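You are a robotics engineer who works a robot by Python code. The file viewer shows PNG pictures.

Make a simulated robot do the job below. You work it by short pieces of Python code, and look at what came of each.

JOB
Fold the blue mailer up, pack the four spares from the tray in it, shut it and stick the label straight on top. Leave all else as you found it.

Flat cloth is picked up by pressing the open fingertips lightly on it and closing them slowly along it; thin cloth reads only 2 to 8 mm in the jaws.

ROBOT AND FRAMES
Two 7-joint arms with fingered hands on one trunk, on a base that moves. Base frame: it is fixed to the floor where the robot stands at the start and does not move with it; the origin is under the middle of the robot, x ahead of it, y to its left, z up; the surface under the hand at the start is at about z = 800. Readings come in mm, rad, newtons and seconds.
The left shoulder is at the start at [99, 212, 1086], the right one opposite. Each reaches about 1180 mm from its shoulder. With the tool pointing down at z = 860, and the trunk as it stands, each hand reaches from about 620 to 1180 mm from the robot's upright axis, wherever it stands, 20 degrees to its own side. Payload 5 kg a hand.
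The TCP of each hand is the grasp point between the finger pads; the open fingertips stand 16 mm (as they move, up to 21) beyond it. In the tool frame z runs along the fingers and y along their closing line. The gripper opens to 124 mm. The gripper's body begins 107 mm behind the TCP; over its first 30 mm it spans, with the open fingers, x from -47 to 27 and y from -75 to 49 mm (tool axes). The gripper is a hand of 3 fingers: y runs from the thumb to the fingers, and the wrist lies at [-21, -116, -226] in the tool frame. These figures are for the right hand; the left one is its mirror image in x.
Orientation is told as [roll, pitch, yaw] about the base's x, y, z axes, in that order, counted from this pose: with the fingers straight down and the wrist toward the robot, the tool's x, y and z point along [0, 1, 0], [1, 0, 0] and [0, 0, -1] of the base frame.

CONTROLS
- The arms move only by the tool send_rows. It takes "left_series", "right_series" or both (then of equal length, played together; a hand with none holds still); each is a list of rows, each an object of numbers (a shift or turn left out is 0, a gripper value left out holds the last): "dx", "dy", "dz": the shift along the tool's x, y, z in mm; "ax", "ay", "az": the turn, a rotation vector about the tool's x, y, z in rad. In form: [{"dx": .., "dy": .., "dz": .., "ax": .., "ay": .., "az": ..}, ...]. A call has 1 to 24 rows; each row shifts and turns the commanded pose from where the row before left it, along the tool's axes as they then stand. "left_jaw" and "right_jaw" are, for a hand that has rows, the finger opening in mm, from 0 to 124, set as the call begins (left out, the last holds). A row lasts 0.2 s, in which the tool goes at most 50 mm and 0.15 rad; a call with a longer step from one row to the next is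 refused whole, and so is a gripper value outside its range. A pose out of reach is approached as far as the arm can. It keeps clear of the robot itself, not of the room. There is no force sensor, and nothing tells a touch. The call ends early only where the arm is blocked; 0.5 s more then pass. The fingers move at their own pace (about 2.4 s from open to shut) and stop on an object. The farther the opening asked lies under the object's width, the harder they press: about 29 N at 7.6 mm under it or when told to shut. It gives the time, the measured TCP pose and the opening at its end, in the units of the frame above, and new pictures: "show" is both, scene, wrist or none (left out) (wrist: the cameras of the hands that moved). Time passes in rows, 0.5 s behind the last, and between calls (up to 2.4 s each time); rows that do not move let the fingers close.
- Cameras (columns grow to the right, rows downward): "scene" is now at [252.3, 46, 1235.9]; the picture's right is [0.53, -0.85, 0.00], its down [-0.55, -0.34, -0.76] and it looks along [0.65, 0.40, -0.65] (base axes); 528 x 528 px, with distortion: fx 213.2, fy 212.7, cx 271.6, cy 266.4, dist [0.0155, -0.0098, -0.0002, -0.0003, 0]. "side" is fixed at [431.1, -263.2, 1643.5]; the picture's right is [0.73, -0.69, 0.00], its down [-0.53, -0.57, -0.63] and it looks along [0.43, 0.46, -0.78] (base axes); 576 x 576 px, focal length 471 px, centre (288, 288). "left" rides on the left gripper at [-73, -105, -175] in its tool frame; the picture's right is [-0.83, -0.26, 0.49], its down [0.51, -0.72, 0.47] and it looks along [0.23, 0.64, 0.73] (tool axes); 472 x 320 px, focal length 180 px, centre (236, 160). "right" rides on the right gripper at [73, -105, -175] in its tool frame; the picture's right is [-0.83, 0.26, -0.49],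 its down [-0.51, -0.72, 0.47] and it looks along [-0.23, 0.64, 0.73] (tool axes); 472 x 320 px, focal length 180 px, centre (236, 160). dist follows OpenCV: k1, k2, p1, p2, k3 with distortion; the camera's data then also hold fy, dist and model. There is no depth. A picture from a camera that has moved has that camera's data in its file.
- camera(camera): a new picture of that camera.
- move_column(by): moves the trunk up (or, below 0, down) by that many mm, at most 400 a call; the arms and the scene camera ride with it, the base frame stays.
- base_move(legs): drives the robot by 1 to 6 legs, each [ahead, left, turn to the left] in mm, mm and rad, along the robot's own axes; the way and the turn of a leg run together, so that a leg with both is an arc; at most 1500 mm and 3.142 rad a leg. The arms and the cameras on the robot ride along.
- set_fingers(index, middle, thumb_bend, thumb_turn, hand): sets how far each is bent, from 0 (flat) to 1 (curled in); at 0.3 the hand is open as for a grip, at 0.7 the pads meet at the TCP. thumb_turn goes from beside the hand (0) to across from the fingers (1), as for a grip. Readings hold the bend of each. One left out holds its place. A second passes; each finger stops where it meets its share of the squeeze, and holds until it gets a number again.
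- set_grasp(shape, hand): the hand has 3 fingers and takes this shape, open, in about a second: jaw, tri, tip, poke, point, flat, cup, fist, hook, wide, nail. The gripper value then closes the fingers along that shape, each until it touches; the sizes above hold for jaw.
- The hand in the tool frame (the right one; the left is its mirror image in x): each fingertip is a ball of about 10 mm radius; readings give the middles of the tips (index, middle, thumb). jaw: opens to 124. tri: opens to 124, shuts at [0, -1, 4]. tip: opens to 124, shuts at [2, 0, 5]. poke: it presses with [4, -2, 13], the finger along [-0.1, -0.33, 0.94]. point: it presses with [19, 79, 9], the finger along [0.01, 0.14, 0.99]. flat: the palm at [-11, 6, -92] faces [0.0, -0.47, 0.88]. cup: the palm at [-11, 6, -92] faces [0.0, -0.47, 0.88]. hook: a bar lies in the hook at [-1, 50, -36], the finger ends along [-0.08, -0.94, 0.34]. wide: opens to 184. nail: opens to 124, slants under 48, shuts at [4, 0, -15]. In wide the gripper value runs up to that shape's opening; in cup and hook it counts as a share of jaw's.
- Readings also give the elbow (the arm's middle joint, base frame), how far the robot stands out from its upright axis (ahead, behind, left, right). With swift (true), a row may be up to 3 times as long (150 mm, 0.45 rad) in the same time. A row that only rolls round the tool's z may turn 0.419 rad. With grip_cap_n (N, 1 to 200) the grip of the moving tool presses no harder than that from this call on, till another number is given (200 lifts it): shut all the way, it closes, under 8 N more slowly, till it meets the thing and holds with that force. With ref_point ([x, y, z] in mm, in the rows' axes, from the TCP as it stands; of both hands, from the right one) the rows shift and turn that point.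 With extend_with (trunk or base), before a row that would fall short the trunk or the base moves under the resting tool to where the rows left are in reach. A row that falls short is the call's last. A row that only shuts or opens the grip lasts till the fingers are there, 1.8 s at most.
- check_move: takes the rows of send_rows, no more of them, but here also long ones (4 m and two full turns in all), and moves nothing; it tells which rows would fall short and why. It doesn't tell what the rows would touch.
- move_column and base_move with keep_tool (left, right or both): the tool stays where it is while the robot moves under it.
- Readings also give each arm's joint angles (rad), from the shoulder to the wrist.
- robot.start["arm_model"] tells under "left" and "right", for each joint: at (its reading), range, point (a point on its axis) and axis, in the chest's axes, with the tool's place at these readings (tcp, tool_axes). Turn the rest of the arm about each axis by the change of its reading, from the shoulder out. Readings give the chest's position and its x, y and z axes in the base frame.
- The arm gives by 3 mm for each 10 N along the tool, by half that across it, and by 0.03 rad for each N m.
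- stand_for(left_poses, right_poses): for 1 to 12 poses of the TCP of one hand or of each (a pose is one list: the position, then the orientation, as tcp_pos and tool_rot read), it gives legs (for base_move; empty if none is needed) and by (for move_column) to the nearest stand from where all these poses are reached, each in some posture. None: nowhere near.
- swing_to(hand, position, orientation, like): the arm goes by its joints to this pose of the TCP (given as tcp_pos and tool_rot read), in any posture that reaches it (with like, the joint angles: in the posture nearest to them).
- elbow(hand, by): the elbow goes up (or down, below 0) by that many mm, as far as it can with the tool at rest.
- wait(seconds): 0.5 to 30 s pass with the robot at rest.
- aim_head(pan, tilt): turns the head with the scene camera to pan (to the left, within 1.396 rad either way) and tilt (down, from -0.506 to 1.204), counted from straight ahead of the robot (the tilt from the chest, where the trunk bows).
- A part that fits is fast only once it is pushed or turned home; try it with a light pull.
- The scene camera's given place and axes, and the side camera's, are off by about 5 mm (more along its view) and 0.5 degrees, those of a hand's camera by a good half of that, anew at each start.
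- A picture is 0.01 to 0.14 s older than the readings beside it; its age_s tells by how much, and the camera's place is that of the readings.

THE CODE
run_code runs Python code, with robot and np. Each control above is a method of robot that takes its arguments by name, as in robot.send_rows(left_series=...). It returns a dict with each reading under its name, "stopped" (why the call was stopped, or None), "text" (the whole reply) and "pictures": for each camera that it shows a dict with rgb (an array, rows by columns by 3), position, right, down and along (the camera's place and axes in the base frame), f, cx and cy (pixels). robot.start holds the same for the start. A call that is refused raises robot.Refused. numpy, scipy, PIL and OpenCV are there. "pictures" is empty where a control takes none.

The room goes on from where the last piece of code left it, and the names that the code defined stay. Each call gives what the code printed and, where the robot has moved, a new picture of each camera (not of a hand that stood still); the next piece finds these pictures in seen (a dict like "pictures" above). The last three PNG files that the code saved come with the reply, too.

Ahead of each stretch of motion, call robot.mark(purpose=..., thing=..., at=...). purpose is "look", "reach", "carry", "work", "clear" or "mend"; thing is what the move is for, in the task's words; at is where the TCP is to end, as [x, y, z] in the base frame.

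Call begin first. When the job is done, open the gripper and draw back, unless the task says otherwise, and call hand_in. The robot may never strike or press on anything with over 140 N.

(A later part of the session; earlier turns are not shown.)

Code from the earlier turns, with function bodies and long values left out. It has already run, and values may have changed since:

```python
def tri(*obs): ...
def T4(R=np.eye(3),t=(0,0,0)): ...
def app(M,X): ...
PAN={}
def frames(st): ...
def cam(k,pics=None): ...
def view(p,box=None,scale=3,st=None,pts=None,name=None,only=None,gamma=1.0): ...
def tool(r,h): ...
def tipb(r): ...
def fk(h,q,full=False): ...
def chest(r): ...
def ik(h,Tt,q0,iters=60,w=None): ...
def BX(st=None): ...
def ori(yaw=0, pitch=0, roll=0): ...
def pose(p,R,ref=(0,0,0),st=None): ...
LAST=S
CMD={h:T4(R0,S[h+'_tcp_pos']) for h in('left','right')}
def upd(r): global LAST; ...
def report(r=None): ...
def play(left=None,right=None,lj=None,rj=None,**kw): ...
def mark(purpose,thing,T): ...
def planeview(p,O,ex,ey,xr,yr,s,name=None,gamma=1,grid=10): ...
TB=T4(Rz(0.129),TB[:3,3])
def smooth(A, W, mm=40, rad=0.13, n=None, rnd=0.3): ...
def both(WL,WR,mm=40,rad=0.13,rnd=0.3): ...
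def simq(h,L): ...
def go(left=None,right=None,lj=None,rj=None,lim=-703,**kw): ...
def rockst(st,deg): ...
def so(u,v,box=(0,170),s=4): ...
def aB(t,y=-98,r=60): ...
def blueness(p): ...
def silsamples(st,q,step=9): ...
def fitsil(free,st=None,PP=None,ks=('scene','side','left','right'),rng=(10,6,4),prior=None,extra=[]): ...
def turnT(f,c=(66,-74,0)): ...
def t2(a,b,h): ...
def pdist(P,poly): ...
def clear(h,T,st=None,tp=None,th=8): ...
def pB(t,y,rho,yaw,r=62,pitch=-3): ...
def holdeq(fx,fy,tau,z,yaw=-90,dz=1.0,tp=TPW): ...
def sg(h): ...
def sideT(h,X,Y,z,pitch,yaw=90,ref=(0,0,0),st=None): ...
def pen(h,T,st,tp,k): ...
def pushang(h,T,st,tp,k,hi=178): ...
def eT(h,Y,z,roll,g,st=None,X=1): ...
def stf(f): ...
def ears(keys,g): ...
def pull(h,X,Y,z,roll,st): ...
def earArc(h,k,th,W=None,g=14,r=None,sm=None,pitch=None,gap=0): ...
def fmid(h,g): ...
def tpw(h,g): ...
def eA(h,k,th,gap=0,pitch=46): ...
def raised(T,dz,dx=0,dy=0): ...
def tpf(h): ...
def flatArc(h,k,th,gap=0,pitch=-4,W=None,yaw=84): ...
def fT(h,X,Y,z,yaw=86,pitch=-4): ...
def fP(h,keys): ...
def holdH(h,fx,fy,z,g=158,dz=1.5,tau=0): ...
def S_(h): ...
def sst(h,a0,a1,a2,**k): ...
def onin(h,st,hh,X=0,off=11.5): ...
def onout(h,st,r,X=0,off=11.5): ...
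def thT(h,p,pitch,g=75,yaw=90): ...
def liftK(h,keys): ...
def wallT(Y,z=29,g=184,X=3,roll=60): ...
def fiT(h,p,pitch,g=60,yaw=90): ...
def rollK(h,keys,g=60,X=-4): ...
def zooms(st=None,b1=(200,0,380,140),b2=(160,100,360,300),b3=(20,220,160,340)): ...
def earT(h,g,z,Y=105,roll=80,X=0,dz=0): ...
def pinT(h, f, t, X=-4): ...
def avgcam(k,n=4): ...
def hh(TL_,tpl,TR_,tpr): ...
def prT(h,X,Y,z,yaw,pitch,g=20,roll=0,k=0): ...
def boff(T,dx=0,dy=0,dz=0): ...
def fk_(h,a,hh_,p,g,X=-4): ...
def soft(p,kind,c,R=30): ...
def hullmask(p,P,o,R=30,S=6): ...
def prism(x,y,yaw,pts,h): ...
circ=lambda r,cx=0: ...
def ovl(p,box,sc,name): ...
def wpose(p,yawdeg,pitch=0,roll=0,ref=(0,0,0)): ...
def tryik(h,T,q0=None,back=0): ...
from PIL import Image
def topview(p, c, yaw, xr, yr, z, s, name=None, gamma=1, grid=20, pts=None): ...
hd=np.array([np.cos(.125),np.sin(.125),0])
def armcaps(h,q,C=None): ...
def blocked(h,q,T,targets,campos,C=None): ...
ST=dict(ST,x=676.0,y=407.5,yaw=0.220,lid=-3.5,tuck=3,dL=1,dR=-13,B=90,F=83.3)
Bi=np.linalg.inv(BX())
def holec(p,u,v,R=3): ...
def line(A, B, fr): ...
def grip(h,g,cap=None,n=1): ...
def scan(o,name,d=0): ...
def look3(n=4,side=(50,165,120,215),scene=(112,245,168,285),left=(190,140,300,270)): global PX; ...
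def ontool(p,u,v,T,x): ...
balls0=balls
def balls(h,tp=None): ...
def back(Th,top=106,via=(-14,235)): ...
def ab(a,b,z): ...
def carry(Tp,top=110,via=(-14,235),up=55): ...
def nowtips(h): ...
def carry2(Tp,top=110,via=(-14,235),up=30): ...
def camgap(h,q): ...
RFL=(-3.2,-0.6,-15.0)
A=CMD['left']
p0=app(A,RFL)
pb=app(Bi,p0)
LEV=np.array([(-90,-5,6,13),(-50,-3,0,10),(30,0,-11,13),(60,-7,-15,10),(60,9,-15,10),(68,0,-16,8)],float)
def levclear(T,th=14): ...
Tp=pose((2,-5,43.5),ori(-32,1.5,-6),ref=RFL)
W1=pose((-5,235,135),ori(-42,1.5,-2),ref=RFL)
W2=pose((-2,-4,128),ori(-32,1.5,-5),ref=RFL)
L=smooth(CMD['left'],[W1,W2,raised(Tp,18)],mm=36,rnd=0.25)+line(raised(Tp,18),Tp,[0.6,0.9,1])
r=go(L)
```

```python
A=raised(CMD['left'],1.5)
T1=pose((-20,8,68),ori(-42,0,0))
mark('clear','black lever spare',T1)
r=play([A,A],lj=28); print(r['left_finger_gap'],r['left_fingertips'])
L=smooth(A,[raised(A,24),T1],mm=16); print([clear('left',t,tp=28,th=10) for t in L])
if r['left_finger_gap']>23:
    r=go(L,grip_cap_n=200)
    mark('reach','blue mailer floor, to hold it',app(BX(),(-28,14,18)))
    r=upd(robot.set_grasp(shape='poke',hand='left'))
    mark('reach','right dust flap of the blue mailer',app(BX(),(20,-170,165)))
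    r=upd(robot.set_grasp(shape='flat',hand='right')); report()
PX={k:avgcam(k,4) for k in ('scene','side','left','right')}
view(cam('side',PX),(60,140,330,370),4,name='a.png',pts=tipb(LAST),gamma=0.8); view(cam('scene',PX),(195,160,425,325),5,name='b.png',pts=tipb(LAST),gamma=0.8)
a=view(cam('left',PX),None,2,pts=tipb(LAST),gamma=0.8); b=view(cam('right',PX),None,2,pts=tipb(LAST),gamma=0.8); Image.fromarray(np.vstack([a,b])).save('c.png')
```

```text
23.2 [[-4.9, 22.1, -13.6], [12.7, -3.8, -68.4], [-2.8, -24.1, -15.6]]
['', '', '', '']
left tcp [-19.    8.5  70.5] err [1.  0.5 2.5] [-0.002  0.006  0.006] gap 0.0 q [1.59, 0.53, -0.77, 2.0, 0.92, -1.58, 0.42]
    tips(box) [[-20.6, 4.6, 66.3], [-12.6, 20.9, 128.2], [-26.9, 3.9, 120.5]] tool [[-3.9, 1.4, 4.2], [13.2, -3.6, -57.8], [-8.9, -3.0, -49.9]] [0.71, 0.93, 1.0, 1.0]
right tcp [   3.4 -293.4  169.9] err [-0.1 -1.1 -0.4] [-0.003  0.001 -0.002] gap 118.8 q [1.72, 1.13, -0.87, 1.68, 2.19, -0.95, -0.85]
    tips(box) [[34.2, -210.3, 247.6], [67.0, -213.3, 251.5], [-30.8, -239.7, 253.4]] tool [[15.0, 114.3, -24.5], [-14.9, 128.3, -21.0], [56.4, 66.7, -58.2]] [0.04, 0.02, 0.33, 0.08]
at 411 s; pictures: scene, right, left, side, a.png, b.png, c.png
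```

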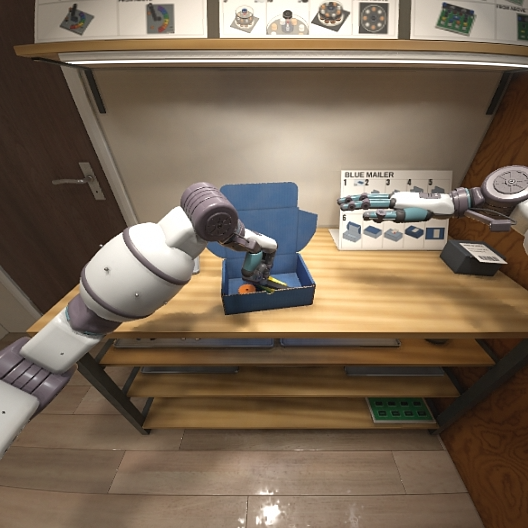

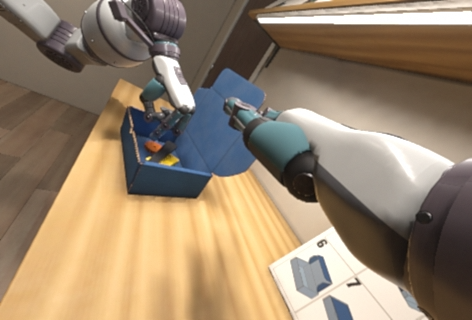

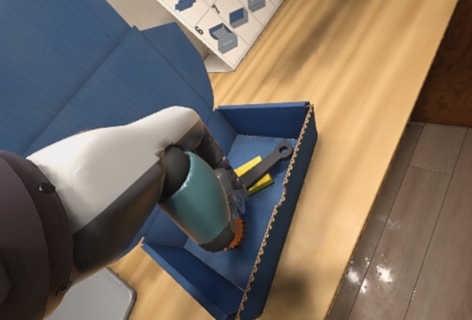

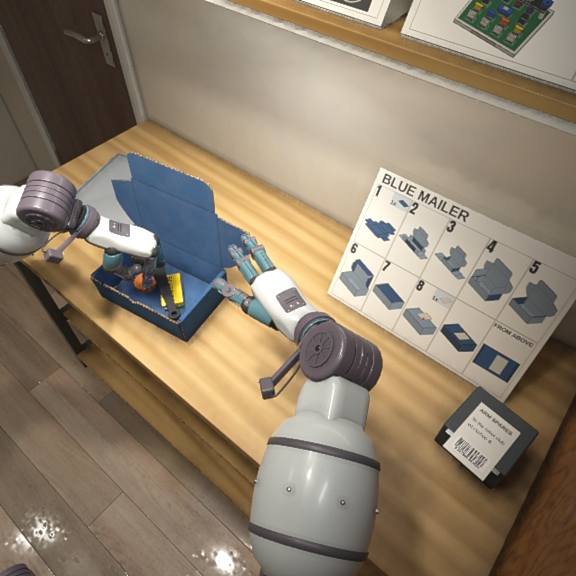

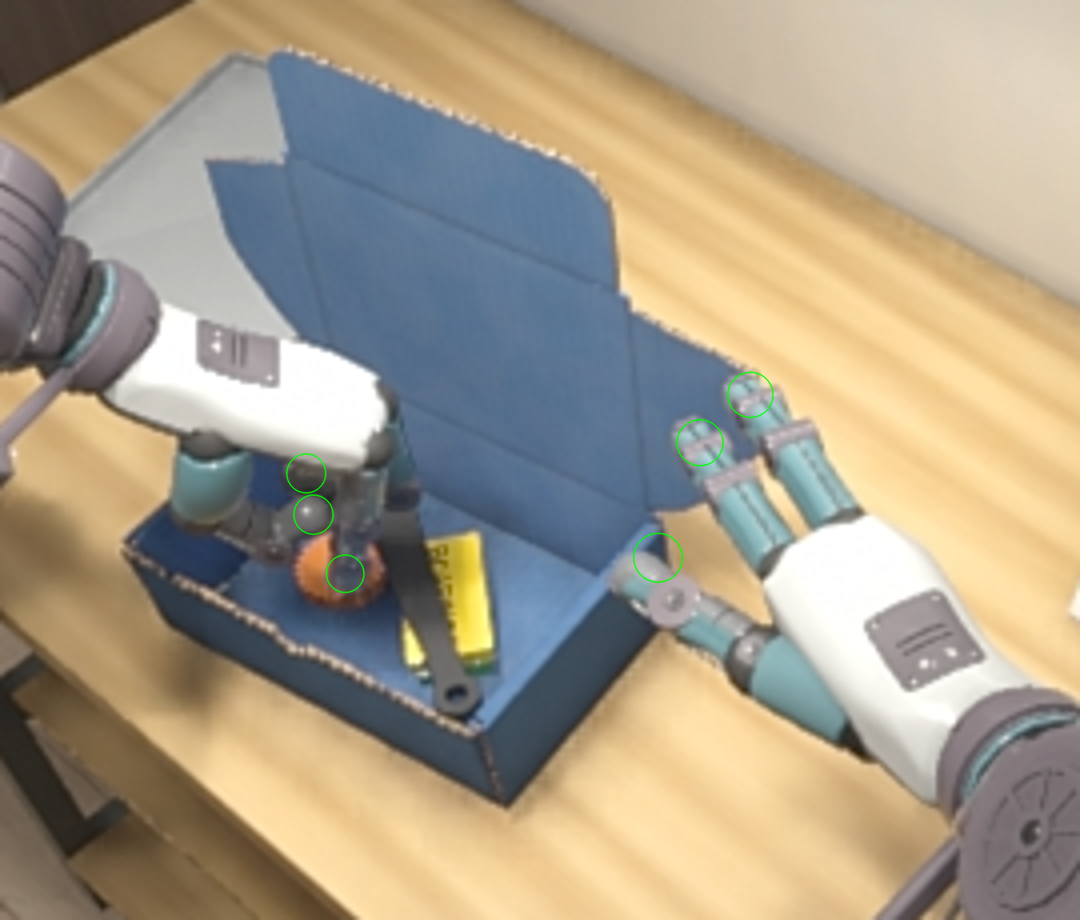

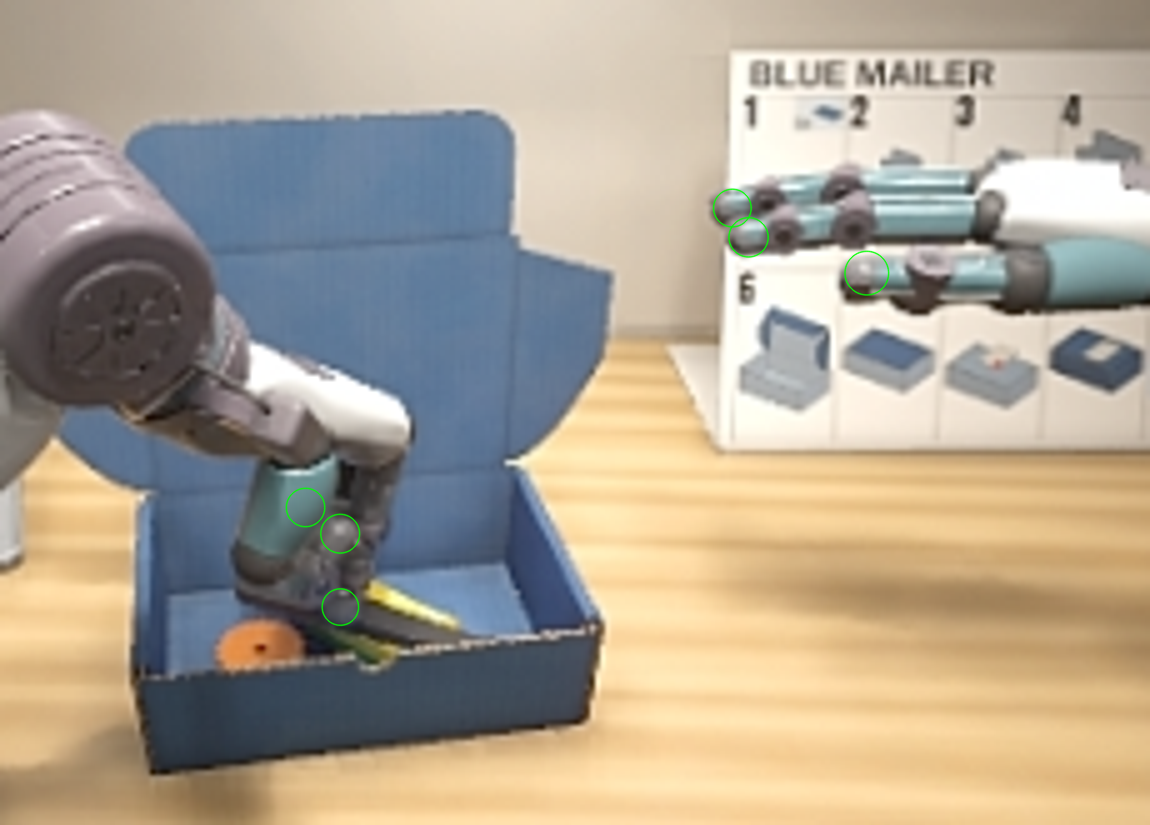

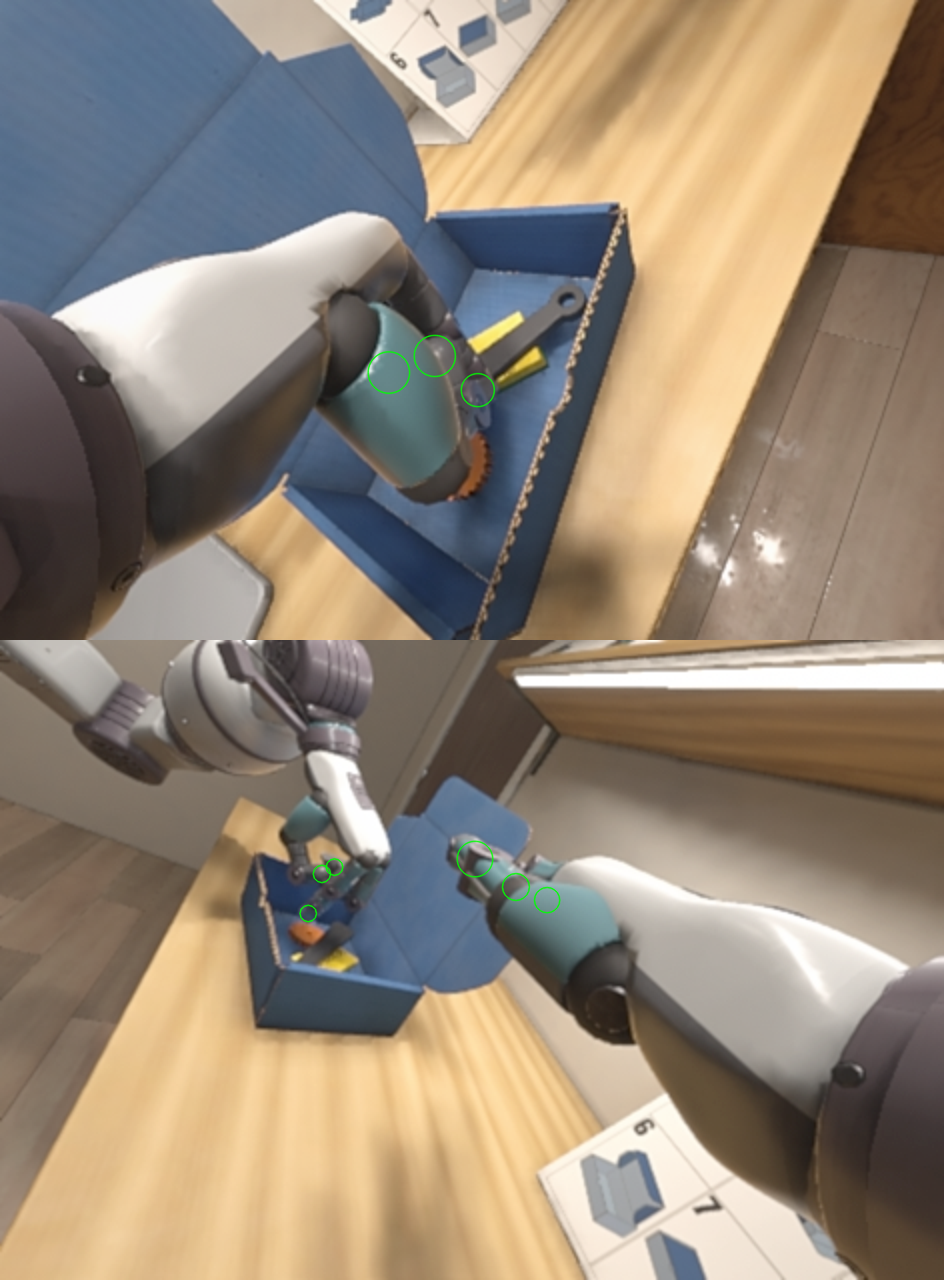

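```python
s0=dict(ST,x=692,y=412,yaw=0.26)
fr=['x','y','yaw','lid','tuck','dL','dR']
s3=fitsil(fr,s0,ks=('scene','side','right','left'),rng=(12,8,5,4),prior={'x':15,'y':15,'yaw':.1})
s4=fitsil(fr,s3,ks=('scene','side'))
view(cam('side',PX),(60,140,270,370),4.6,name='a.png',st=s3,gamma=0.8); view(cam('scene',PX),(195,170,335,325),6.5,name='b.png',st=s3,gamma=0.8)
a=view(cam('left',PX),None,2,st=s3,gamma=0.8); b=view(cam('right',PX),(80,40,316,220),4,st=s3,gamma=0.8); Image.fromarray(np.vstack([a,b])).save('c.png')
```

```text
x=690.3(0) y=406.4(0) yaw=0.284(0.003) lid=-3.0(0) tuck=2.5(1) dL=-1.0(1) dR=-11.9(1) | n 516 med 0.3
x=690.7(0) y=406.4(0) yaw=0.286(0.004) lid=-2.8(0) tuck=2.4(1) dL=-1.0(1) dR=-12.2(2) | n 308 med 0.26
at 411 s; pictures: a.png, b.png, c.png
```

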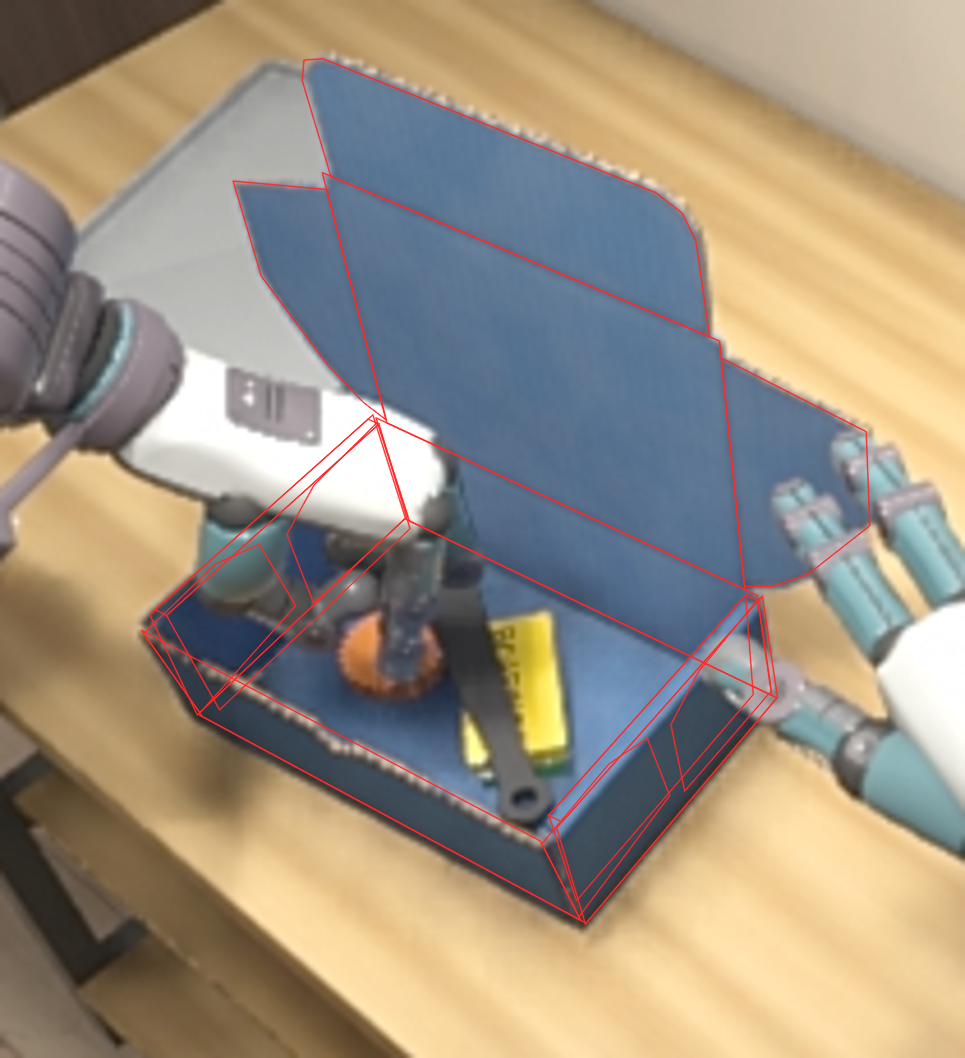

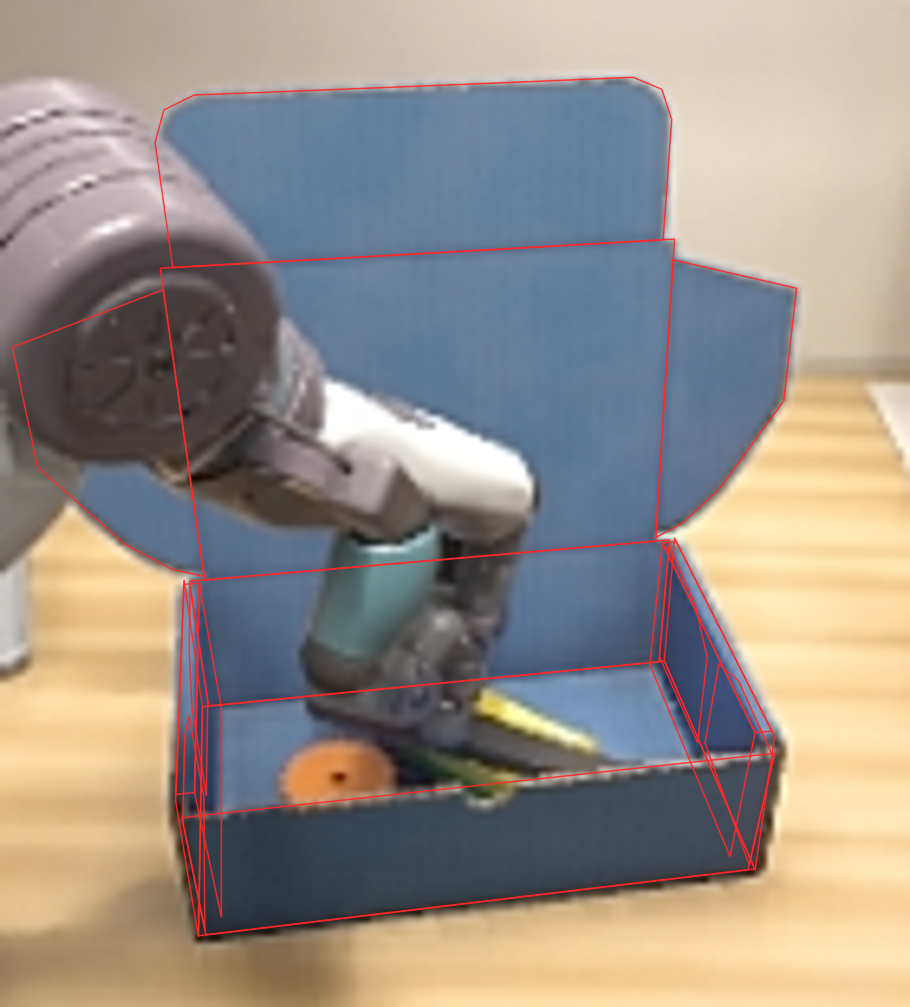

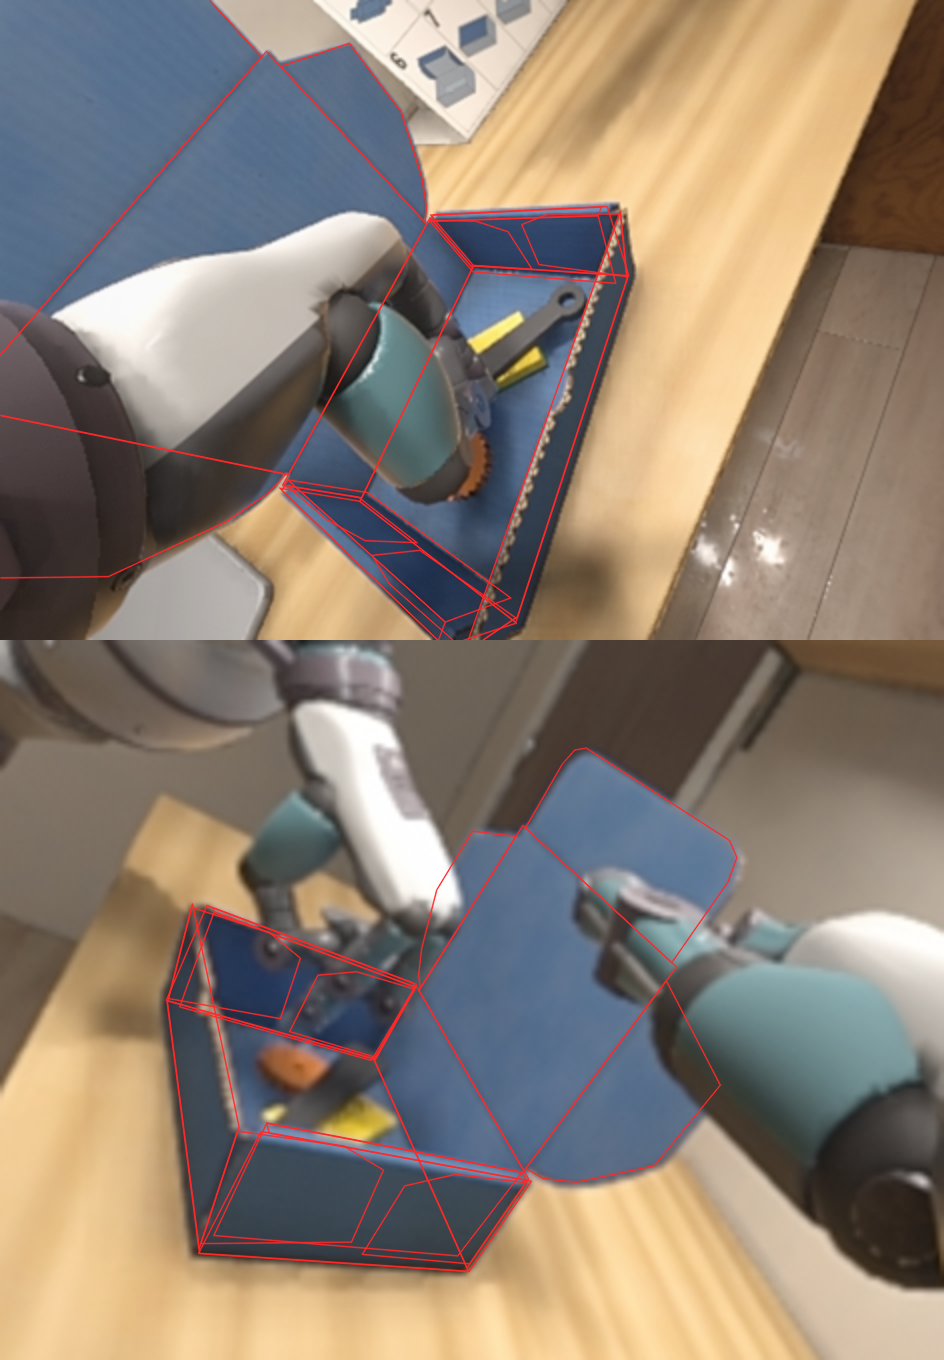

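```python
ST=dict(s3,x=689.0); Bi=np.linalg.inv(BX())
ims=[planeview(cam(k,PX),(0,0,z),(0,-1,0),(1,0,0),(-120,120),(-90,90),3.3,gamma=0.7,grid=20) for k,z in(('side',14),('side',33),('left',14),('left',33))]
Image.fromarray(np.vstack([np.hstack(ims[:2]),np.hstack(ims[2:])])).save('a.png')
report()
Tm=tool(LAST,'right'); ps6=cam('scene',PX); pd6=cam('side',PX)
for nm,a,x in(('midDIP',(766,194),-5),('midPIP',(845,181),-3),('idxDIP',(783,228),25),('idxPIP',(853,224),27),('idxMCP',(988,212),27),('idxtip',(747,236),15),('midtip',(730,206),-15)):
    print(nm,np.round(ontool(ps6,195+a[0]/5,160+a[1]/5,Tm,x)))
for nm,a,b in(('midPIP',(795,437),(845,181)),('idxPIP',(733,478),(853,224)),('thIP',(675,600),(927,262)),('thtip',(633,577),(862,276)),('thMCP',(745,655),(1022,280))):
    X,res=tri((pd6,60+a[0]/4,140+a[1]/4),(ps6,195+b[0]/5,160+b[1]/5)); print(nm,np.round(app(np.linalg.inv(Tm),X)),res)
```

```text
left tcp [-30.6  14.4  70.5] err [1.  0.4 2.5] [-0.002  0.006  0.006] gap 0.0 q [1.59, 0.53, -0.77, 2.0, 0.92, -1.58, 0.42]
    tips(box) [[-32.4, 10.6, 66.3], [-23.4, 26.3, 128.2], [-38.7, 10.3, 120.5]] tool [[-3.9, 1.4, 4.2], [13.2, -3.6, -57.8], [-8.9, -3.0, -49.9]] [0.71, 0.93, 1.0, 1.0]
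right tcp [ -27.6 -288.3  169.9] err [-0.1 -1.1 -0.4] [-0.003  0.002 -0.002] gap 118.8 q [1.72, 1.13, -0.87, 1.68, 2.19, -0.95, -0.85]
    tips(box) [[8.5, -207.4, 247.6], [41.0, -212.5, 251.5], [-58.2, -232.5, 253.4]] tool [[15.0, 114.3, -24.5], [-14.9, 128.3, -21.0], [56.4, 66.7, -58.2]] [0.04, 0.02, 0.33, 0.08]
midDIP [ -5. 120. -40.]
midPIP [ -3.  95. -68.]
idxDIP [ 25. 105. -41.]
idxPIP [ 27.  82. -63.]
idxMCP [  27.   42. -101.]
idxtip [ 15. 115. -24.]
midtip [-15. 130. -21.]
midPIP [-15.  94. -65.] [array([0. , 0.2]), array([-0.1, -0.1])]
idxPIP [ 16.  84. -61.] [array([0.3, 2. ]), array([-0.8, -1.2])]
thIP [ 58.  48. -77.] [array([-0.2, -2.1]), array([0.9, 1.2])]
thtip [ 68.  66. -59.] [array([-0.2, -2.1]), array([0.9, 1.3])]
thMCP [ 44.  13. -92.] [array([ 0. , -0.1]), array([0. , 0.1])]
at 411 s; pictures: a.png
```

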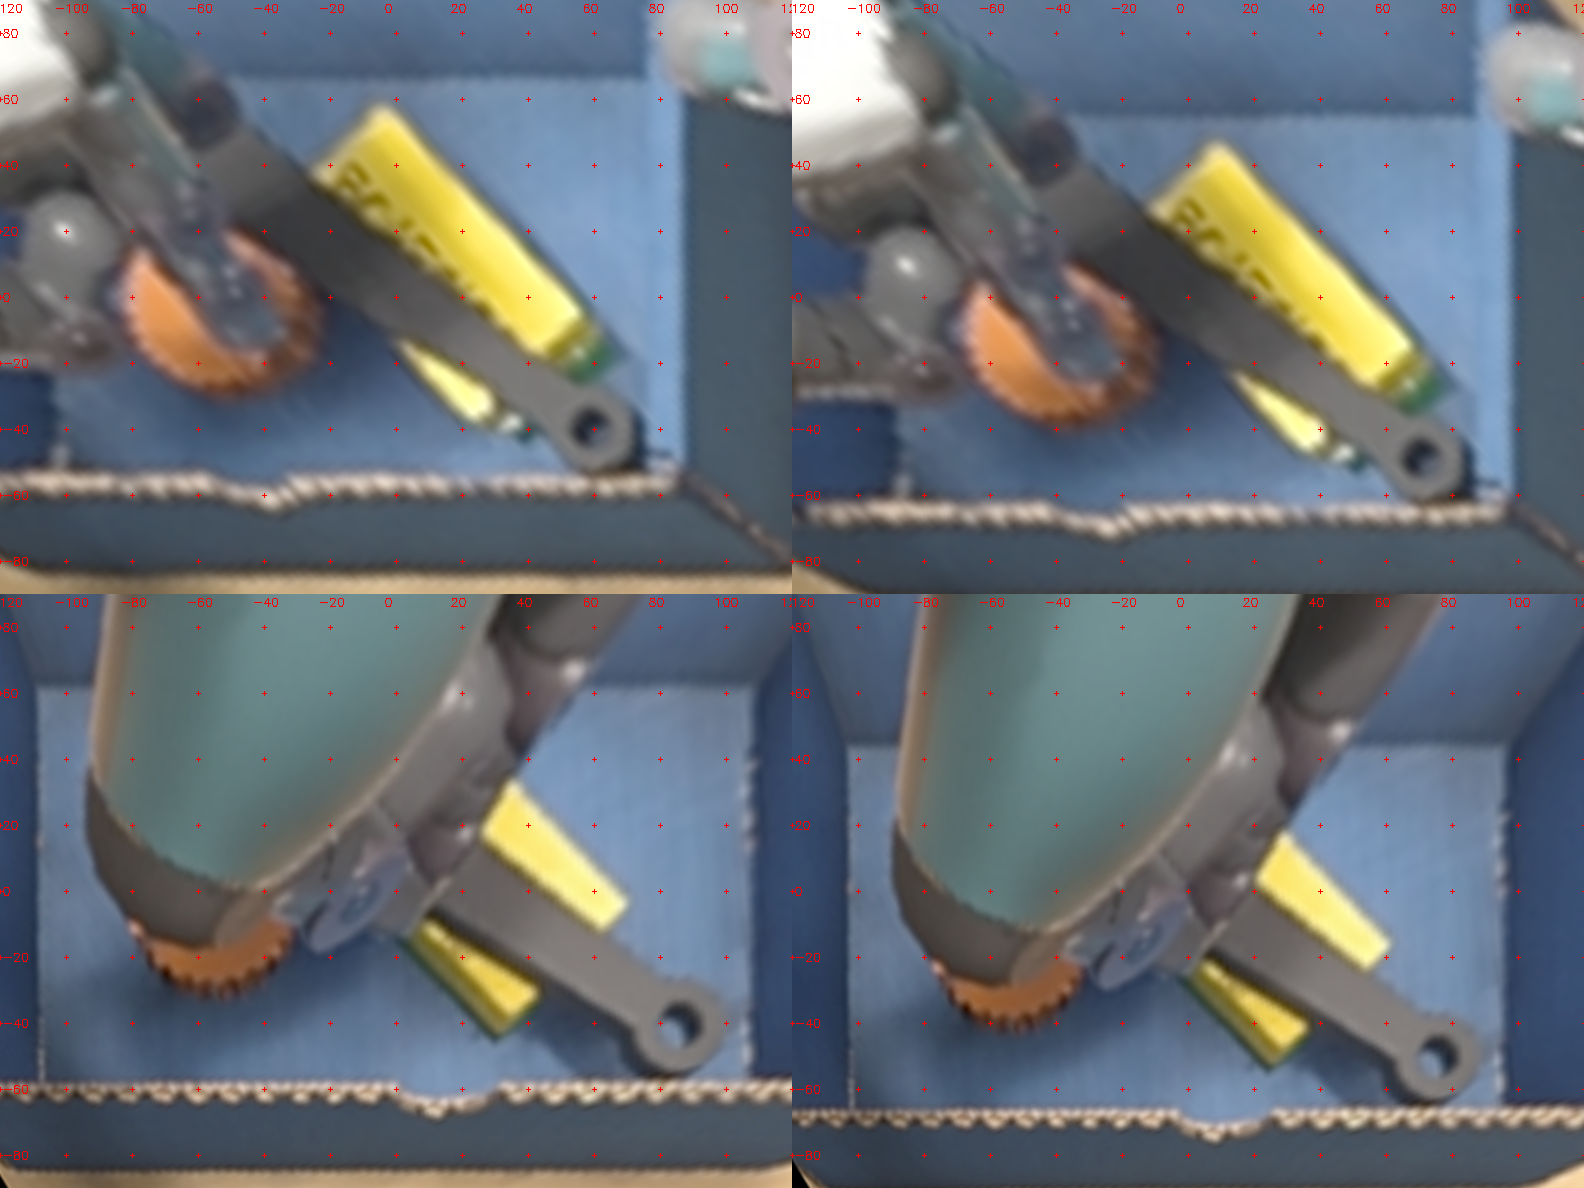

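```python
FA=np.radians(48); fT_=np.array([0,np.cos(FA),np.sin(FA)]); nT_=np.array([0,-np.sin(FA),np.cos(FA)])
def MT(h): return np.array([-15.0*(1 if h=='right' else -1),129,-21.5])
def flatR(f,n):
    f=np.array(f,float); n=np.array(n,float); n=n-f*(n@f); n/=np.linalg.norm(n)
    return np.stack([np.cross(f,n),f,n],1)@np.stack([np.cross(fT_,nT_),fT_,nT_],1).T
def clapFN(h,be,ga,su):
    be,ga,su=np.radians([be,ga,su]); f=np.array([np.cos(be)*np.cos(ga),np.sin(be)*np.cos(ga),-np.sin(ga)]); n0=np.array([-np.sin(be),np.cos(be),0]); x0=np.cross(f,n0)
    n=n0*np.cos(su)+x0*np.sin(su); M=np.array([1,-1,1]) if h=='left' else 1
    return f*M,n*M,n0*M
def flapT(h,th,ph,s=85,be=45,ga=10,su=18,a=24,off=0,st=None):
    # hand pose that holds the dust flap at th with the lid leaning ph
    st=st or ST; f,n,n0=clapFN(h,be,ga,su); y=1 if h=='left' else -1; t=np.radians(th); p=np.radians(ph)
    u=np.array([-np.sin(p),0,np.cos(p)]); w=np.array([-np.cos(p),0,-np.sin(p)]); Y=np.array([0,y,0.])
    d=w*np.sin(t)+Y*np.cos(t); m=-w*np.cos(t)+Y*np.sin(t); H=np.array([76.6,109.5*y,77.5])+u*s
    fh=f-u*(f@u); 
    if fh@m>0:   # the flap's edge lies on the finger
        nn=np.cross(u,fh); nn/=np.linalg.norm(nn); nn*=np.sign(nn@n0)
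        c=H+d*64.9+m*1.5+fh/np.linalg.norm(fh)*a-nn*(8.7+off)
    else: c=H+d*(64.9-a)+m*(10.2+off)
    return pose(c,flatR(f,n),ref=MT(h),st=st)
balls1=balls
def balls(h,tp=None):
    shp=tp if isinstance(tp,str) else (LAST[h+'_shape'] if tp is None else None)
    if shp in('flat','poke'):
        m=1 if h=='right' else -1; out=[]
        def seg(n,P,R,k=4):
            for (a,b),(ra,rb) in zip(zip(P,P[1:]),zip(R,R[1:])):
                for t in np.linspace(0,1,k): out.append((n,(np.array(a,float)*(1-t)+np.array(b,float)*t)*(m,1,1),ra*(1-t)+rb*t))
        if shp=='flat':
            seg('mid',[(-15,39,-97),(-15,92.5,-62.4),(-15,117,-37),(-15,129,-21.5)],[12,11,9.5,8.5]); seg('idx',[(15,40,-98),(16,82,-59),(15,103,-39),(15,114.3,-24.5)],[12,11,9.5,8.5])
            seg('th',[(10,-30,-118),(44,12,-90),(58,47,-74),(68,65,-57)],[21,15,12,10.5])
        else:
            seg('idx',[(13,39,-96),(8,25,-42),(5,10,-13),(4,1.4,4.2)],[13,12,10,8.5]); seg('mid',[(-15,36,-96),(-13,30,-37),(-13,-3,-40),(-13,-4,-58)],[12,12,11,9])
            seg('th',[(3,-34,-116),(5,-50,-62),(7,-28,-36),(9,-3,-50)],[21,17,13,10.5])
        return out+[b for b in balls0(h,tpw(h,40)) if b[0] in('palm','cuff','wrist','cam')]
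    return balls1(h,tp)
PK=(-3.9,1.4,4.2)
Thold=pose((-32,17,1.5),ori(-68,10),ref=PK); Tab=pose((-32,17,24),ori(-68,10),ref=PK)
print(clear('left',Tab,th=14),'|',clear('left',raised(Tab,-8),th=14))
prof=[(-12,-3,45),(-7,3,45),(0,9,45),(8,12,45),(17,14,45),(28,14,45),(40,12.5,42),(52,10,38),(64,7,34),(77,4,31),(90,2.5,30),(101,2,30)]
SW=[flapT('right',t,p,85,b) for t,p,b in prof]
for (t,p,b),T in zip(prof,SW): print(t,p,np.round(app(Bi@T,MT('right'))),clear('right',T,st=dict(ST,lid=p,dR=t),th=12),hh(raised(Tab,-8),None,T,None))
Tpre=flapT('right',-12,-3,85,45,off=14); Tpre0=Tpre@T4(np.eye(3),-fT_*45-nT_*8)
LL,LR=both([raised(Tab,16),Tab],[Tpre0,Tpre],mm=40)
for a,b in zip(LL,LR): print(np.round(app(Bi@a,PK)),clear('left',a,th=8),'|',np.round(app(Bi@b,MT('right'))),clear('right',b,th=20))
o=simq('right',LR+SW); print([(round(x[1],3),round(x[2],2),round(x[3][1]),camgap('right',x[0])) for x in o]); print(np.round(o[-1][0],2))
o=simq('left',LL+[Thold]); print([(round(x[1],3),round(x[2],2),camgap('left',x[0])) for x in o][-3:])
```

```text
base:idx+12 F:th+11 | base:idx+4 F:th+10 bench:idx+8
-12 -3 [ 119. -162.  160.] dR:mid+1,idx-1 Lmid-Rmid +196
-7 3 [ 105. -163.  164.] dR:mid+0,idx+2 Lmid-Rmid +189
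0 9 [  87. -163.  165.] dR:mid+0,idx+5 Lmid-Rmid +181
8 12 [  74. -162.  164.] dR:mid+0,idx+7 Lidx-Rmid +174
17 14 [  61. -160.  161.] dR:mid+1,idx+8 Lidx-Rmid +165
28 14 [  50. -156.  158.] dR:mid+1,idx+8 Lidx-Rmid +155
40 12.5 [  41. -150.  157.] dR:mid+1,idx+7 Lidx-Rmid +145
52 10 [  36. -143.  157.] dR:mid+0,idx+5 Lidx-Rmid +137
64 7 [  34. -137.  158.] dR:mid+0,idx+4 Lidx-Rmid +131
77 4 [  33. -129.  160.] dR:mid+0,idx+3 Lidx-Rmid +124
90 2.5 [  32. -120.  161.] dR:mid+0,idx+4 Lidx-Rmid +116
101 2 [  32. -112.  161.] dR:mid+0,idx+5 Lidx-Rmid +110
[-33.  11.  62.]  | [  52. -214.  256.] 
[-33.  11.  61.]  | [  63. -217.  257.] 
[-33.  12.  59.]  | [  73. -220.  256.] 
[-33.  12.  57.]  | [  82. -223.  254.] 
[-33.  12.  56.]  | [  91. -226.  251.] 
[-33.  13.  54.]  | [  98. -228.  246.] 
[-33.  13.  52.]  | [ 104. -230.  239.] 
[-33.  14.  51.]  | [ 109. -231.  232.] 
[-33.  14.  49.]  | [ 112. -231.  224.] 
[-32.  15.  48.]  | [ 114. -231.  215.] 
[-32.  15.  46.]  | [ 115. -229.  205.] 
[-32.  16.  44.]  | [ 114. -226.  196.] 
[-32.  16.  42.]  | [ 112. -221.  186.] 
[-32.  17.  39.]  | [ 110. -214.  176.] 
[-32.  17.  33.]  | [ 109. -203.  166.] 
[-32.  17.  24.]  | [ 129. -172.  160.] dR:mid+14,idx+14
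[(np.float64(0.0), np.float64(0.64), -614, (-45, 98)), (np.float64(0.0), np.float64(0.62), -612, (-40, 100)), (np.float64(0.0), np.float64(0.59), -611, (-34, 102)), (np.float64(0.0), np.float64(0.56), -610, (-27, 104)), (np.float64(0.0), np.float64(0.53), -609, (-19, 106)), (np.float64(0.0), np.float64(0.51), -609, (-11, 107)), (np.float64(0.0), np.float64(0.48), -610, (-2, 108)), (np.float64(0.0), np.float64(0.46), -610, (7, 107)), (np.float64(0.0), np.float64(0.44), -611, (16, 106)), (np.float64(0.0), np.float64(0.42), -612, (26, 105)), (np.float64(0.0), np.float64(0.41), -614, (35, 102)), (np.float64(0.0), np.float64(0.4), -615, (43, 99)), (np.float64(0.0), np.float64(0.4), -616, (51, 95)), (np.float64(0.0), np.float64(0.4), -617, (58, 91)), (np.float64(0.0), np.float64(0.42), -617, (63, 87)), (np.float64(0.0), np.float64(0.49), -601, (65, 86)), (np.float64(0.0), np.float64(0.51), -604, (64, 86)), (np.float64(0.0), np.float64(0.51), -611, (64, 86)), (np.float64(0.0), np.float64(0.51), -619, (64, 86)), (np.float64(0.0), np.float64(0.51), -624, (63, 87)), (np.float64(0.0), np.float64(0.5), -629, (63, 87)), (np.float64(0.0), np.float64(0.47), -632, (62, 88)), (np.float64(0.0), np.float64(0.41), -635, (58, 91)), (np.float64(0.0), np.float64(0.34), -630, (39, 100)), (np.float64(0.0), np.float64(0.2), -610, (22, 105)), (np.float64(0.0), np.float64(0.15), -598, (16, 106)), (np.float64(0.0), np.float64(0.18), -593, (15, 107)), (np.float64(0.0), np.float64(0.22), -592, (16, 106))]
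[ 2.74  1.03 -2.35  2.28  2.59  0.45  0.99]
[(np.float64(0.0), np.float64(0.55), (-18, 106)), (np.float64(0.0), np.float64(0.56), (-18, 106)), (np.float64(0.0), np.float64(0.56), (-18, 106))]
at 411 s; pictures: none, as the robot has not moved
```

```python
print(np.round(robot.start['arm_model']['right']['range'],2).tolist(),np.round(robot.start['arm_model']['left']['range'],2).tolist())
def simq2(h,L,q=None,C=None):
    C=chest(LAST) if C is None else C; Ci=np.linalg.inv(C); q=np.array(LAST[h+'_joint angles'] if q is None else q); out=[]
    for T in L:
        q,e,m=ik(h,Ci@T,q,11); out.append((q,e,m,app(np.linalg.inv(TB)@C,fk(h,q,True)[1][3])))
    return out
def summ(h,o,idx=None):
    return 'e%.3f m%.2f elbY%d elbZ%d..%d cam%d '%(max(x[1] for x in o),min(x[2] for x in o),min(x[3][1] for x in o),min(x[3][2] for x in o),max(x[3][2] for x in o),min(camgap(h,x[0])[1] if camgap(h,x[0])[0]<0 else 110 for x in o))+str(np.round(o[-1][0],2).tolist())
for back_ in(0,120):
  C=T4(np.eye(3),-hd*back_)@chest(LAST)
  for ga,su,b2 in[(10,18,30),(10,0,30),(0,0,35),(25,10,30),(-8,0,35),(10,-15,35),(10,10,40)]:
    SW=[flapT('right',t,p,85,max(b,b2),ga,su) for t,p,b in prof]
    DD=[flapT('right',95,p,103,b2,ga,su) for p in(0,15,30,45,58)]
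    A=T4(np.eye(3),-hd*back_)@CMD['right']
    L=smooth(A,[SW[0]]); o=simq2('right',L+SW+DD,C=C)
    print(back_,ga,su,b2,summ('right',o[:-5]),'|',summ('right',o[-5:]))
```

```text
[[-1.15, 2.97], [-0.4, 2.57], [-2.57, 2.57], [0.03, 2.51], [-2.86, 2.86], [-2.01, 2.01], [-3.0, 3.0]] [[-1.15, 2.97], [-0.4, 2.57], [-2.57, 2.57], [0.03, 2.51], [-2.86, 2.86], [-2.01, 2.01], [-3.0, 3.0]]
0 10 18 30 e0.000 m0.17 elbY-635 elbZ188..400 cam98 [2.73, 1.03, -2.34, 2.28, 2.6, 0.45, 0.98] | e0.000 m0.12 elbY-624 elbZ323..400 cam110 [2.5, 1.17, -2.26, 2.39, 2.53, 0.49, 0.83]
0 10 0 30 e0.000 m0.13 elbY-635 elbZ185..400 cam98 [2.72, 1.02, -2.37, 2.28, 2.58, 0.45, 0.67] | e0.000 m0.12 elbY-623 elbZ319..398 cam110 [2.48, 1.17, -2.28, 2.39, 2.51, 0.49, 0.51]
0 0 0 35 e0.000 m0.30 elbY-629 elbZ114..203 cam98 [1.81, 1.18, -1.43, 2.21, 2.42, 0.2, 0.47] | e0.000 m0.21 elbY-638 elbZ172..219 cam110 [1.51, 1.25, -1.3, 2.3, 2.06, 0.25, 0.68]
0 25 10 30 e0.000 m0.26 elbY-626 elbZ198..268 cam99 [2.09, 1.1, -1.41, 2.25, 0.97, -0.61, 2.45] | e0.000 m0.12 elbY-629 elbZ234..270 cam110 [1.94, 1.21, -1.42, 2.39, 0.72, -0.58, 2.59]
0 -8 0 35 e0.000 m0.24 elbY-612 elbZ30..191 cam97 [1.22, 1.04, -0.83, 2.17, 2.35, 0.08, 0.32] | e0.000 m0.26 elbY-604 elbZ1..96 cam110 [0.78, 0.96, -0.49, 2.24, 2.18, -0.04, 0.29]
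0 10 -15 35 e0.000 m0.20 elbY-635 elbZ180..370 cam99 [2.65, 1.09, -2.31, 2.23, 2.39, 0.29, 0.53] | e0.000 m0.18 elbY-634 elbZ301..372 cam110 [2.42, 1.22, -2.22, 2.33, 2.35, 0.32, 0.36]
0 10 10 40 e0.000 m0.32 elbY-635 elbZ187..326 cam98 [2.48, 1.17, -2.05, 2.19, 2.11, 0.11, 1.19] | e0.000 m0.21 elbY-642 elbZ291..333 cam110 [2.36, 1.27, -2.08, 2.3, 2.0, 0.18, 1.14]
120 10 18 30 e0.000 m0.33 elbY-608 elbZ179..390 cam97 [2.62, 0.9, -2.23, 1.97, 2.37, 0.31, 1.27] | e0.000 m0.33 elbY-586 elbZ335..394 cam110 [2.47, 1.02, -2.19, 2.11, 2.37, 0.38, 1.1]
120 10 0 30 e0.000 m0.29 elbY-608 elbZ173..390 cam98 [2.61, 0.89, -2.26, 1.97, 2.35, 0.32, 0.97] | e0.000 m0.31 elbY-585 elbZ331..393 cam110 [2.46, 1.01, -2.21, 2.1, 2.36, 0.38, 0.79]
120 0 0 35 e0.000 m0.35 elbY-608 elbZ95..191 cam97 [1.76, 1.0, -1.29, 1.91, 2.26, 0.02, 0.63] | e0.000 m0.49 elbY-598 elbZ108..186 cam110 [1.42, 1.05, -1.05, 2.02, 2.13, 0.02, 0.61]
120 25 10 30 e0.000 m0.58 elbY-609 elbZ197..292 cam98 [2.23, 0.96, -1.57, 1.93, 1.18, -0.47, 2.23] | e0.000 m0.42 elbY-595 elbZ254..300 cam110 [2.1, 1.06, -1.56, 2.09, 0.92, -0.45, 2.41]
120 -8 0 35 e0.000 m0.29 elbY-607 elbZ23..189 cam97 [1.36, 0.86, -0.82, 1.87, 2.29, -0.1, 0.37] | e0.000 m0.54 elbY-555 elbZ-10..68 cam110 [1.05, 0.84, -0.61, 1.96, 2.27, -0.15, 0.25]
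120 10 -15 35 e0.000 m0.52 elbY-608 elbZ163..333 cam98 [2.43, 0.98, -2.05, 1.92, 2.01, 0.13, 0.92] | e0.000 m0.40 elbY-595 elbZ313..346 cam110 [2.4, 1.05, -2.15, 2.04, 2.01, 0.25, 0.82]
120 10 10 40 e0.000 m0.45 elbY-608 elbZ177..236 cam98 [2.03, 1.03, -1.48, 1.87, 2.15, -0.16, 1.06] | e0.000 m0.51 elbY-610 elbZ202..247 cam110 [1.84, 1.12, -1.42, 2.01, 2.14, -0.09, 0.97]
at 411 s; pictures: none, as the robot has not moved
```

```python
for ga,su,b2 in[(20,10,42),(25,10,45),(30,10,45),(35,10,45),(20,5,50),(30,0,50),(10,5,50)]:
    SW=[flapT('right',t,p,90,max(b,b2),ga,su) for t,p,b in prof]
    DD=[flapT('right',95,p,100,b2,ga,su) for p in(0,15,30,45,56)]
    L=smooth(CMD['right'],[SW[0]]); o=simq2('right',L+SW+DD)
    print(len(L),ga,su,b2,summ('right',o[:-5]),'|',summ('right',o[-5:]))
print()
for ga,su,b1,b2 in[(10,10,25,35),(20,10,25,40),(25,10,28,45),(30,10,28,45),(20,0,30,45),(0,0,28,45)]:
    SQ=[flapT('left',t,0,100,b1+(b2-b1)*t/95,ga,su) for t in(0,20,40,60,80,95)]
    DD=[flapT('left',95,p,100,b2,ga,su) for p in(0,15,30,45,56)]
    L=smooth(CMD['left'],[raised(CMD['left'],60,-30,80),SQ[0]]); o=simq2('left',L+SQ+DD)
    print(len(L),ga,su,b1,b2,summ('left',o[:-5]),'|',summ('left',o[-5:]))
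print(np.round(app(Bi@chest(LAST),fk('left',np.array(LAST['left_joint angles']),True)[1][[1,3,5]])),np.round(app(Bi@chest(LAST),fk('right',np.array(LAST['right_joint angles']),True)[1][[1,3,5]])))
```

```text
14 20 10 42 e0.000 m0.35 elbY-631 elbZ197..266 cam99 [2.11, 1.18, -1.48, 2.16, 1.56, -0.35, 1.76] | e0.000 m0.23 elbY-643 elbZ251..269 cam110 [2.01, 1.29, -1.54, 2.29, 1.33, -0.25, 1.87]
15 25 10 45 e0.000 m0.40 elbY-626 elbZ198..261 cam99 [2.08, 1.16, -1.38, 2.12, 1.72, -0.51, 1.61] | e0.000 m0.26 elbY-641 elbZ249..264 cam110 [1.99, 1.27, -1.45, 2.25, 1.6, -0.4, 1.63]
15 30 10 45 e0.000 m0.42 elbY-619 elbZ199..265 cam99 [2.1, 1.12, -1.35, 2.1, 1.7, -0.64, 1.67] | e0.000 m0.27 elbY-635 elbZ251..268 cam110 [2.0, 1.24, -1.41, 2.24, 1.58, -0.53, 1.71]
15 35 10 45 e0.000 m0.44 elbY-614 elbZ200..270 cam99 [2.12, 1.08, -1.32, 2.07, 1.69, -0.77, 1.72] | e0.000 m0.28 elbY-628 elbZ254..274 cam110 [2.03, 1.2, -1.38, 2.23, 1.58, -0.66, 1.76]
14 20 5 50 e0.000 m0.44 elbY-629 elbZ198..240 cam98 [1.96, 1.18, -1.31, 2.07, 2.03, -0.48, 1.14] | e0.000 m0.32 elbY-644 elbZ230..243 cam110 [1.83, 1.29, -1.34, 2.2, 2.04, -0.37, 1.02]
13 30 0 50 e0.000 m0.47 elbY-619 elbZ200..252 cam99 [2.03, 1.13, -1.28, 2.05, 1.87, -0.71, 1.28] | e0.000 m0.32 elbY-637 elbZ240..255 cam110 [1.93, 1.25, -1.33, 2.19, 1.8, -0.58, 1.25]
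14 10 5 50 e0.000 m0.43 elbY-630 elbZ183..199 cam98 [1.73, 1.19, -1.15, 2.07, 2.29, -0.35, 0.77] | e0.000 m0.34 elbY-642 elbZ180..203 cam110 [1.46, 1.27, -1.05, 2.18, 2.42, -0.29, 0.52]

18 10 10 25 35 e0.000 m0.07 elbY367 elbZ-138..83 cam110 [0.96, 0.32, -0.11, 2.44, 0.59, -1.22, 1.84] | e0.079 m0.00 elbY375 elbZ-171..-137 cam110 [0.67, 0.32, -0.13, 2.51, 0.52, -1.06, 1.77]
18 20 10 25 40 e0.000 m0.11 elbY413 elbZ-86..84 cam110 [1.11, 0.45, -0.13, 2.4, 0.79, -1.39, 1.92] | e0.038 m0.00 elbY431 elbZ-133..-85 cam110 [0.84, 0.45, -0.13, 2.51, 0.7, -1.28, 1.88]
18 25 10 28 45 e0.000 m0.16 elbY443 elbZ-55..86 cam110 [1.19, 0.51, -0.14, 2.34, 0.96, -1.44, 1.9] | e0.000 m0.02 elbY459 elbZ-106..-54 cam110 [0.92, 0.52, -0.12, 2.49, 0.87, -1.35, 1.87]
18 30 10 28 45 e0.000 m0.19 elbY454 elbZ-25..86 cam110 [1.28, 0.56, -0.2, 2.31, 1.0, -1.51, 1.97] | e0.000 m0.04 elbY475 elbZ-77..-24 cam110 [1.02, 0.58, -0.18, 2.48, 0.9, -1.42, 1.97]
16 20 0 30 45 e0.000 m0.13 elbY454 elbZ-72..84 cam110 [1.09, 0.55, -0.12, 2.37, 0.95, -1.3, 1.7] | e0.000 m0.01 elbY475 elbZ-114..-69 cam110 [0.81, 0.55, -0.1, 2.5, 0.86, -1.19, 1.65]
17 0 0 28 45 e0.000 m0.13 elbY352 elbZ-158..83 cam110 [0.8, 0.44, -0.04, 2.36, 0.96, -0.86, 1.39] | e0.000 m0.07 elbY429 elbZ-152..-138 cam110 [0.53, 0.44, -0.04, 2.43, 0.97, -0.7, 1.24]
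[[-623.  302.  283.]
 [-230.  463.   60.]
 [ -97.  112.  295.]] [[-690. -116.  283.]
 [-548. -566.  198.]
 [-129. -476.  309.]]
at 411 s; pictures: none, as the robot has not moved
```

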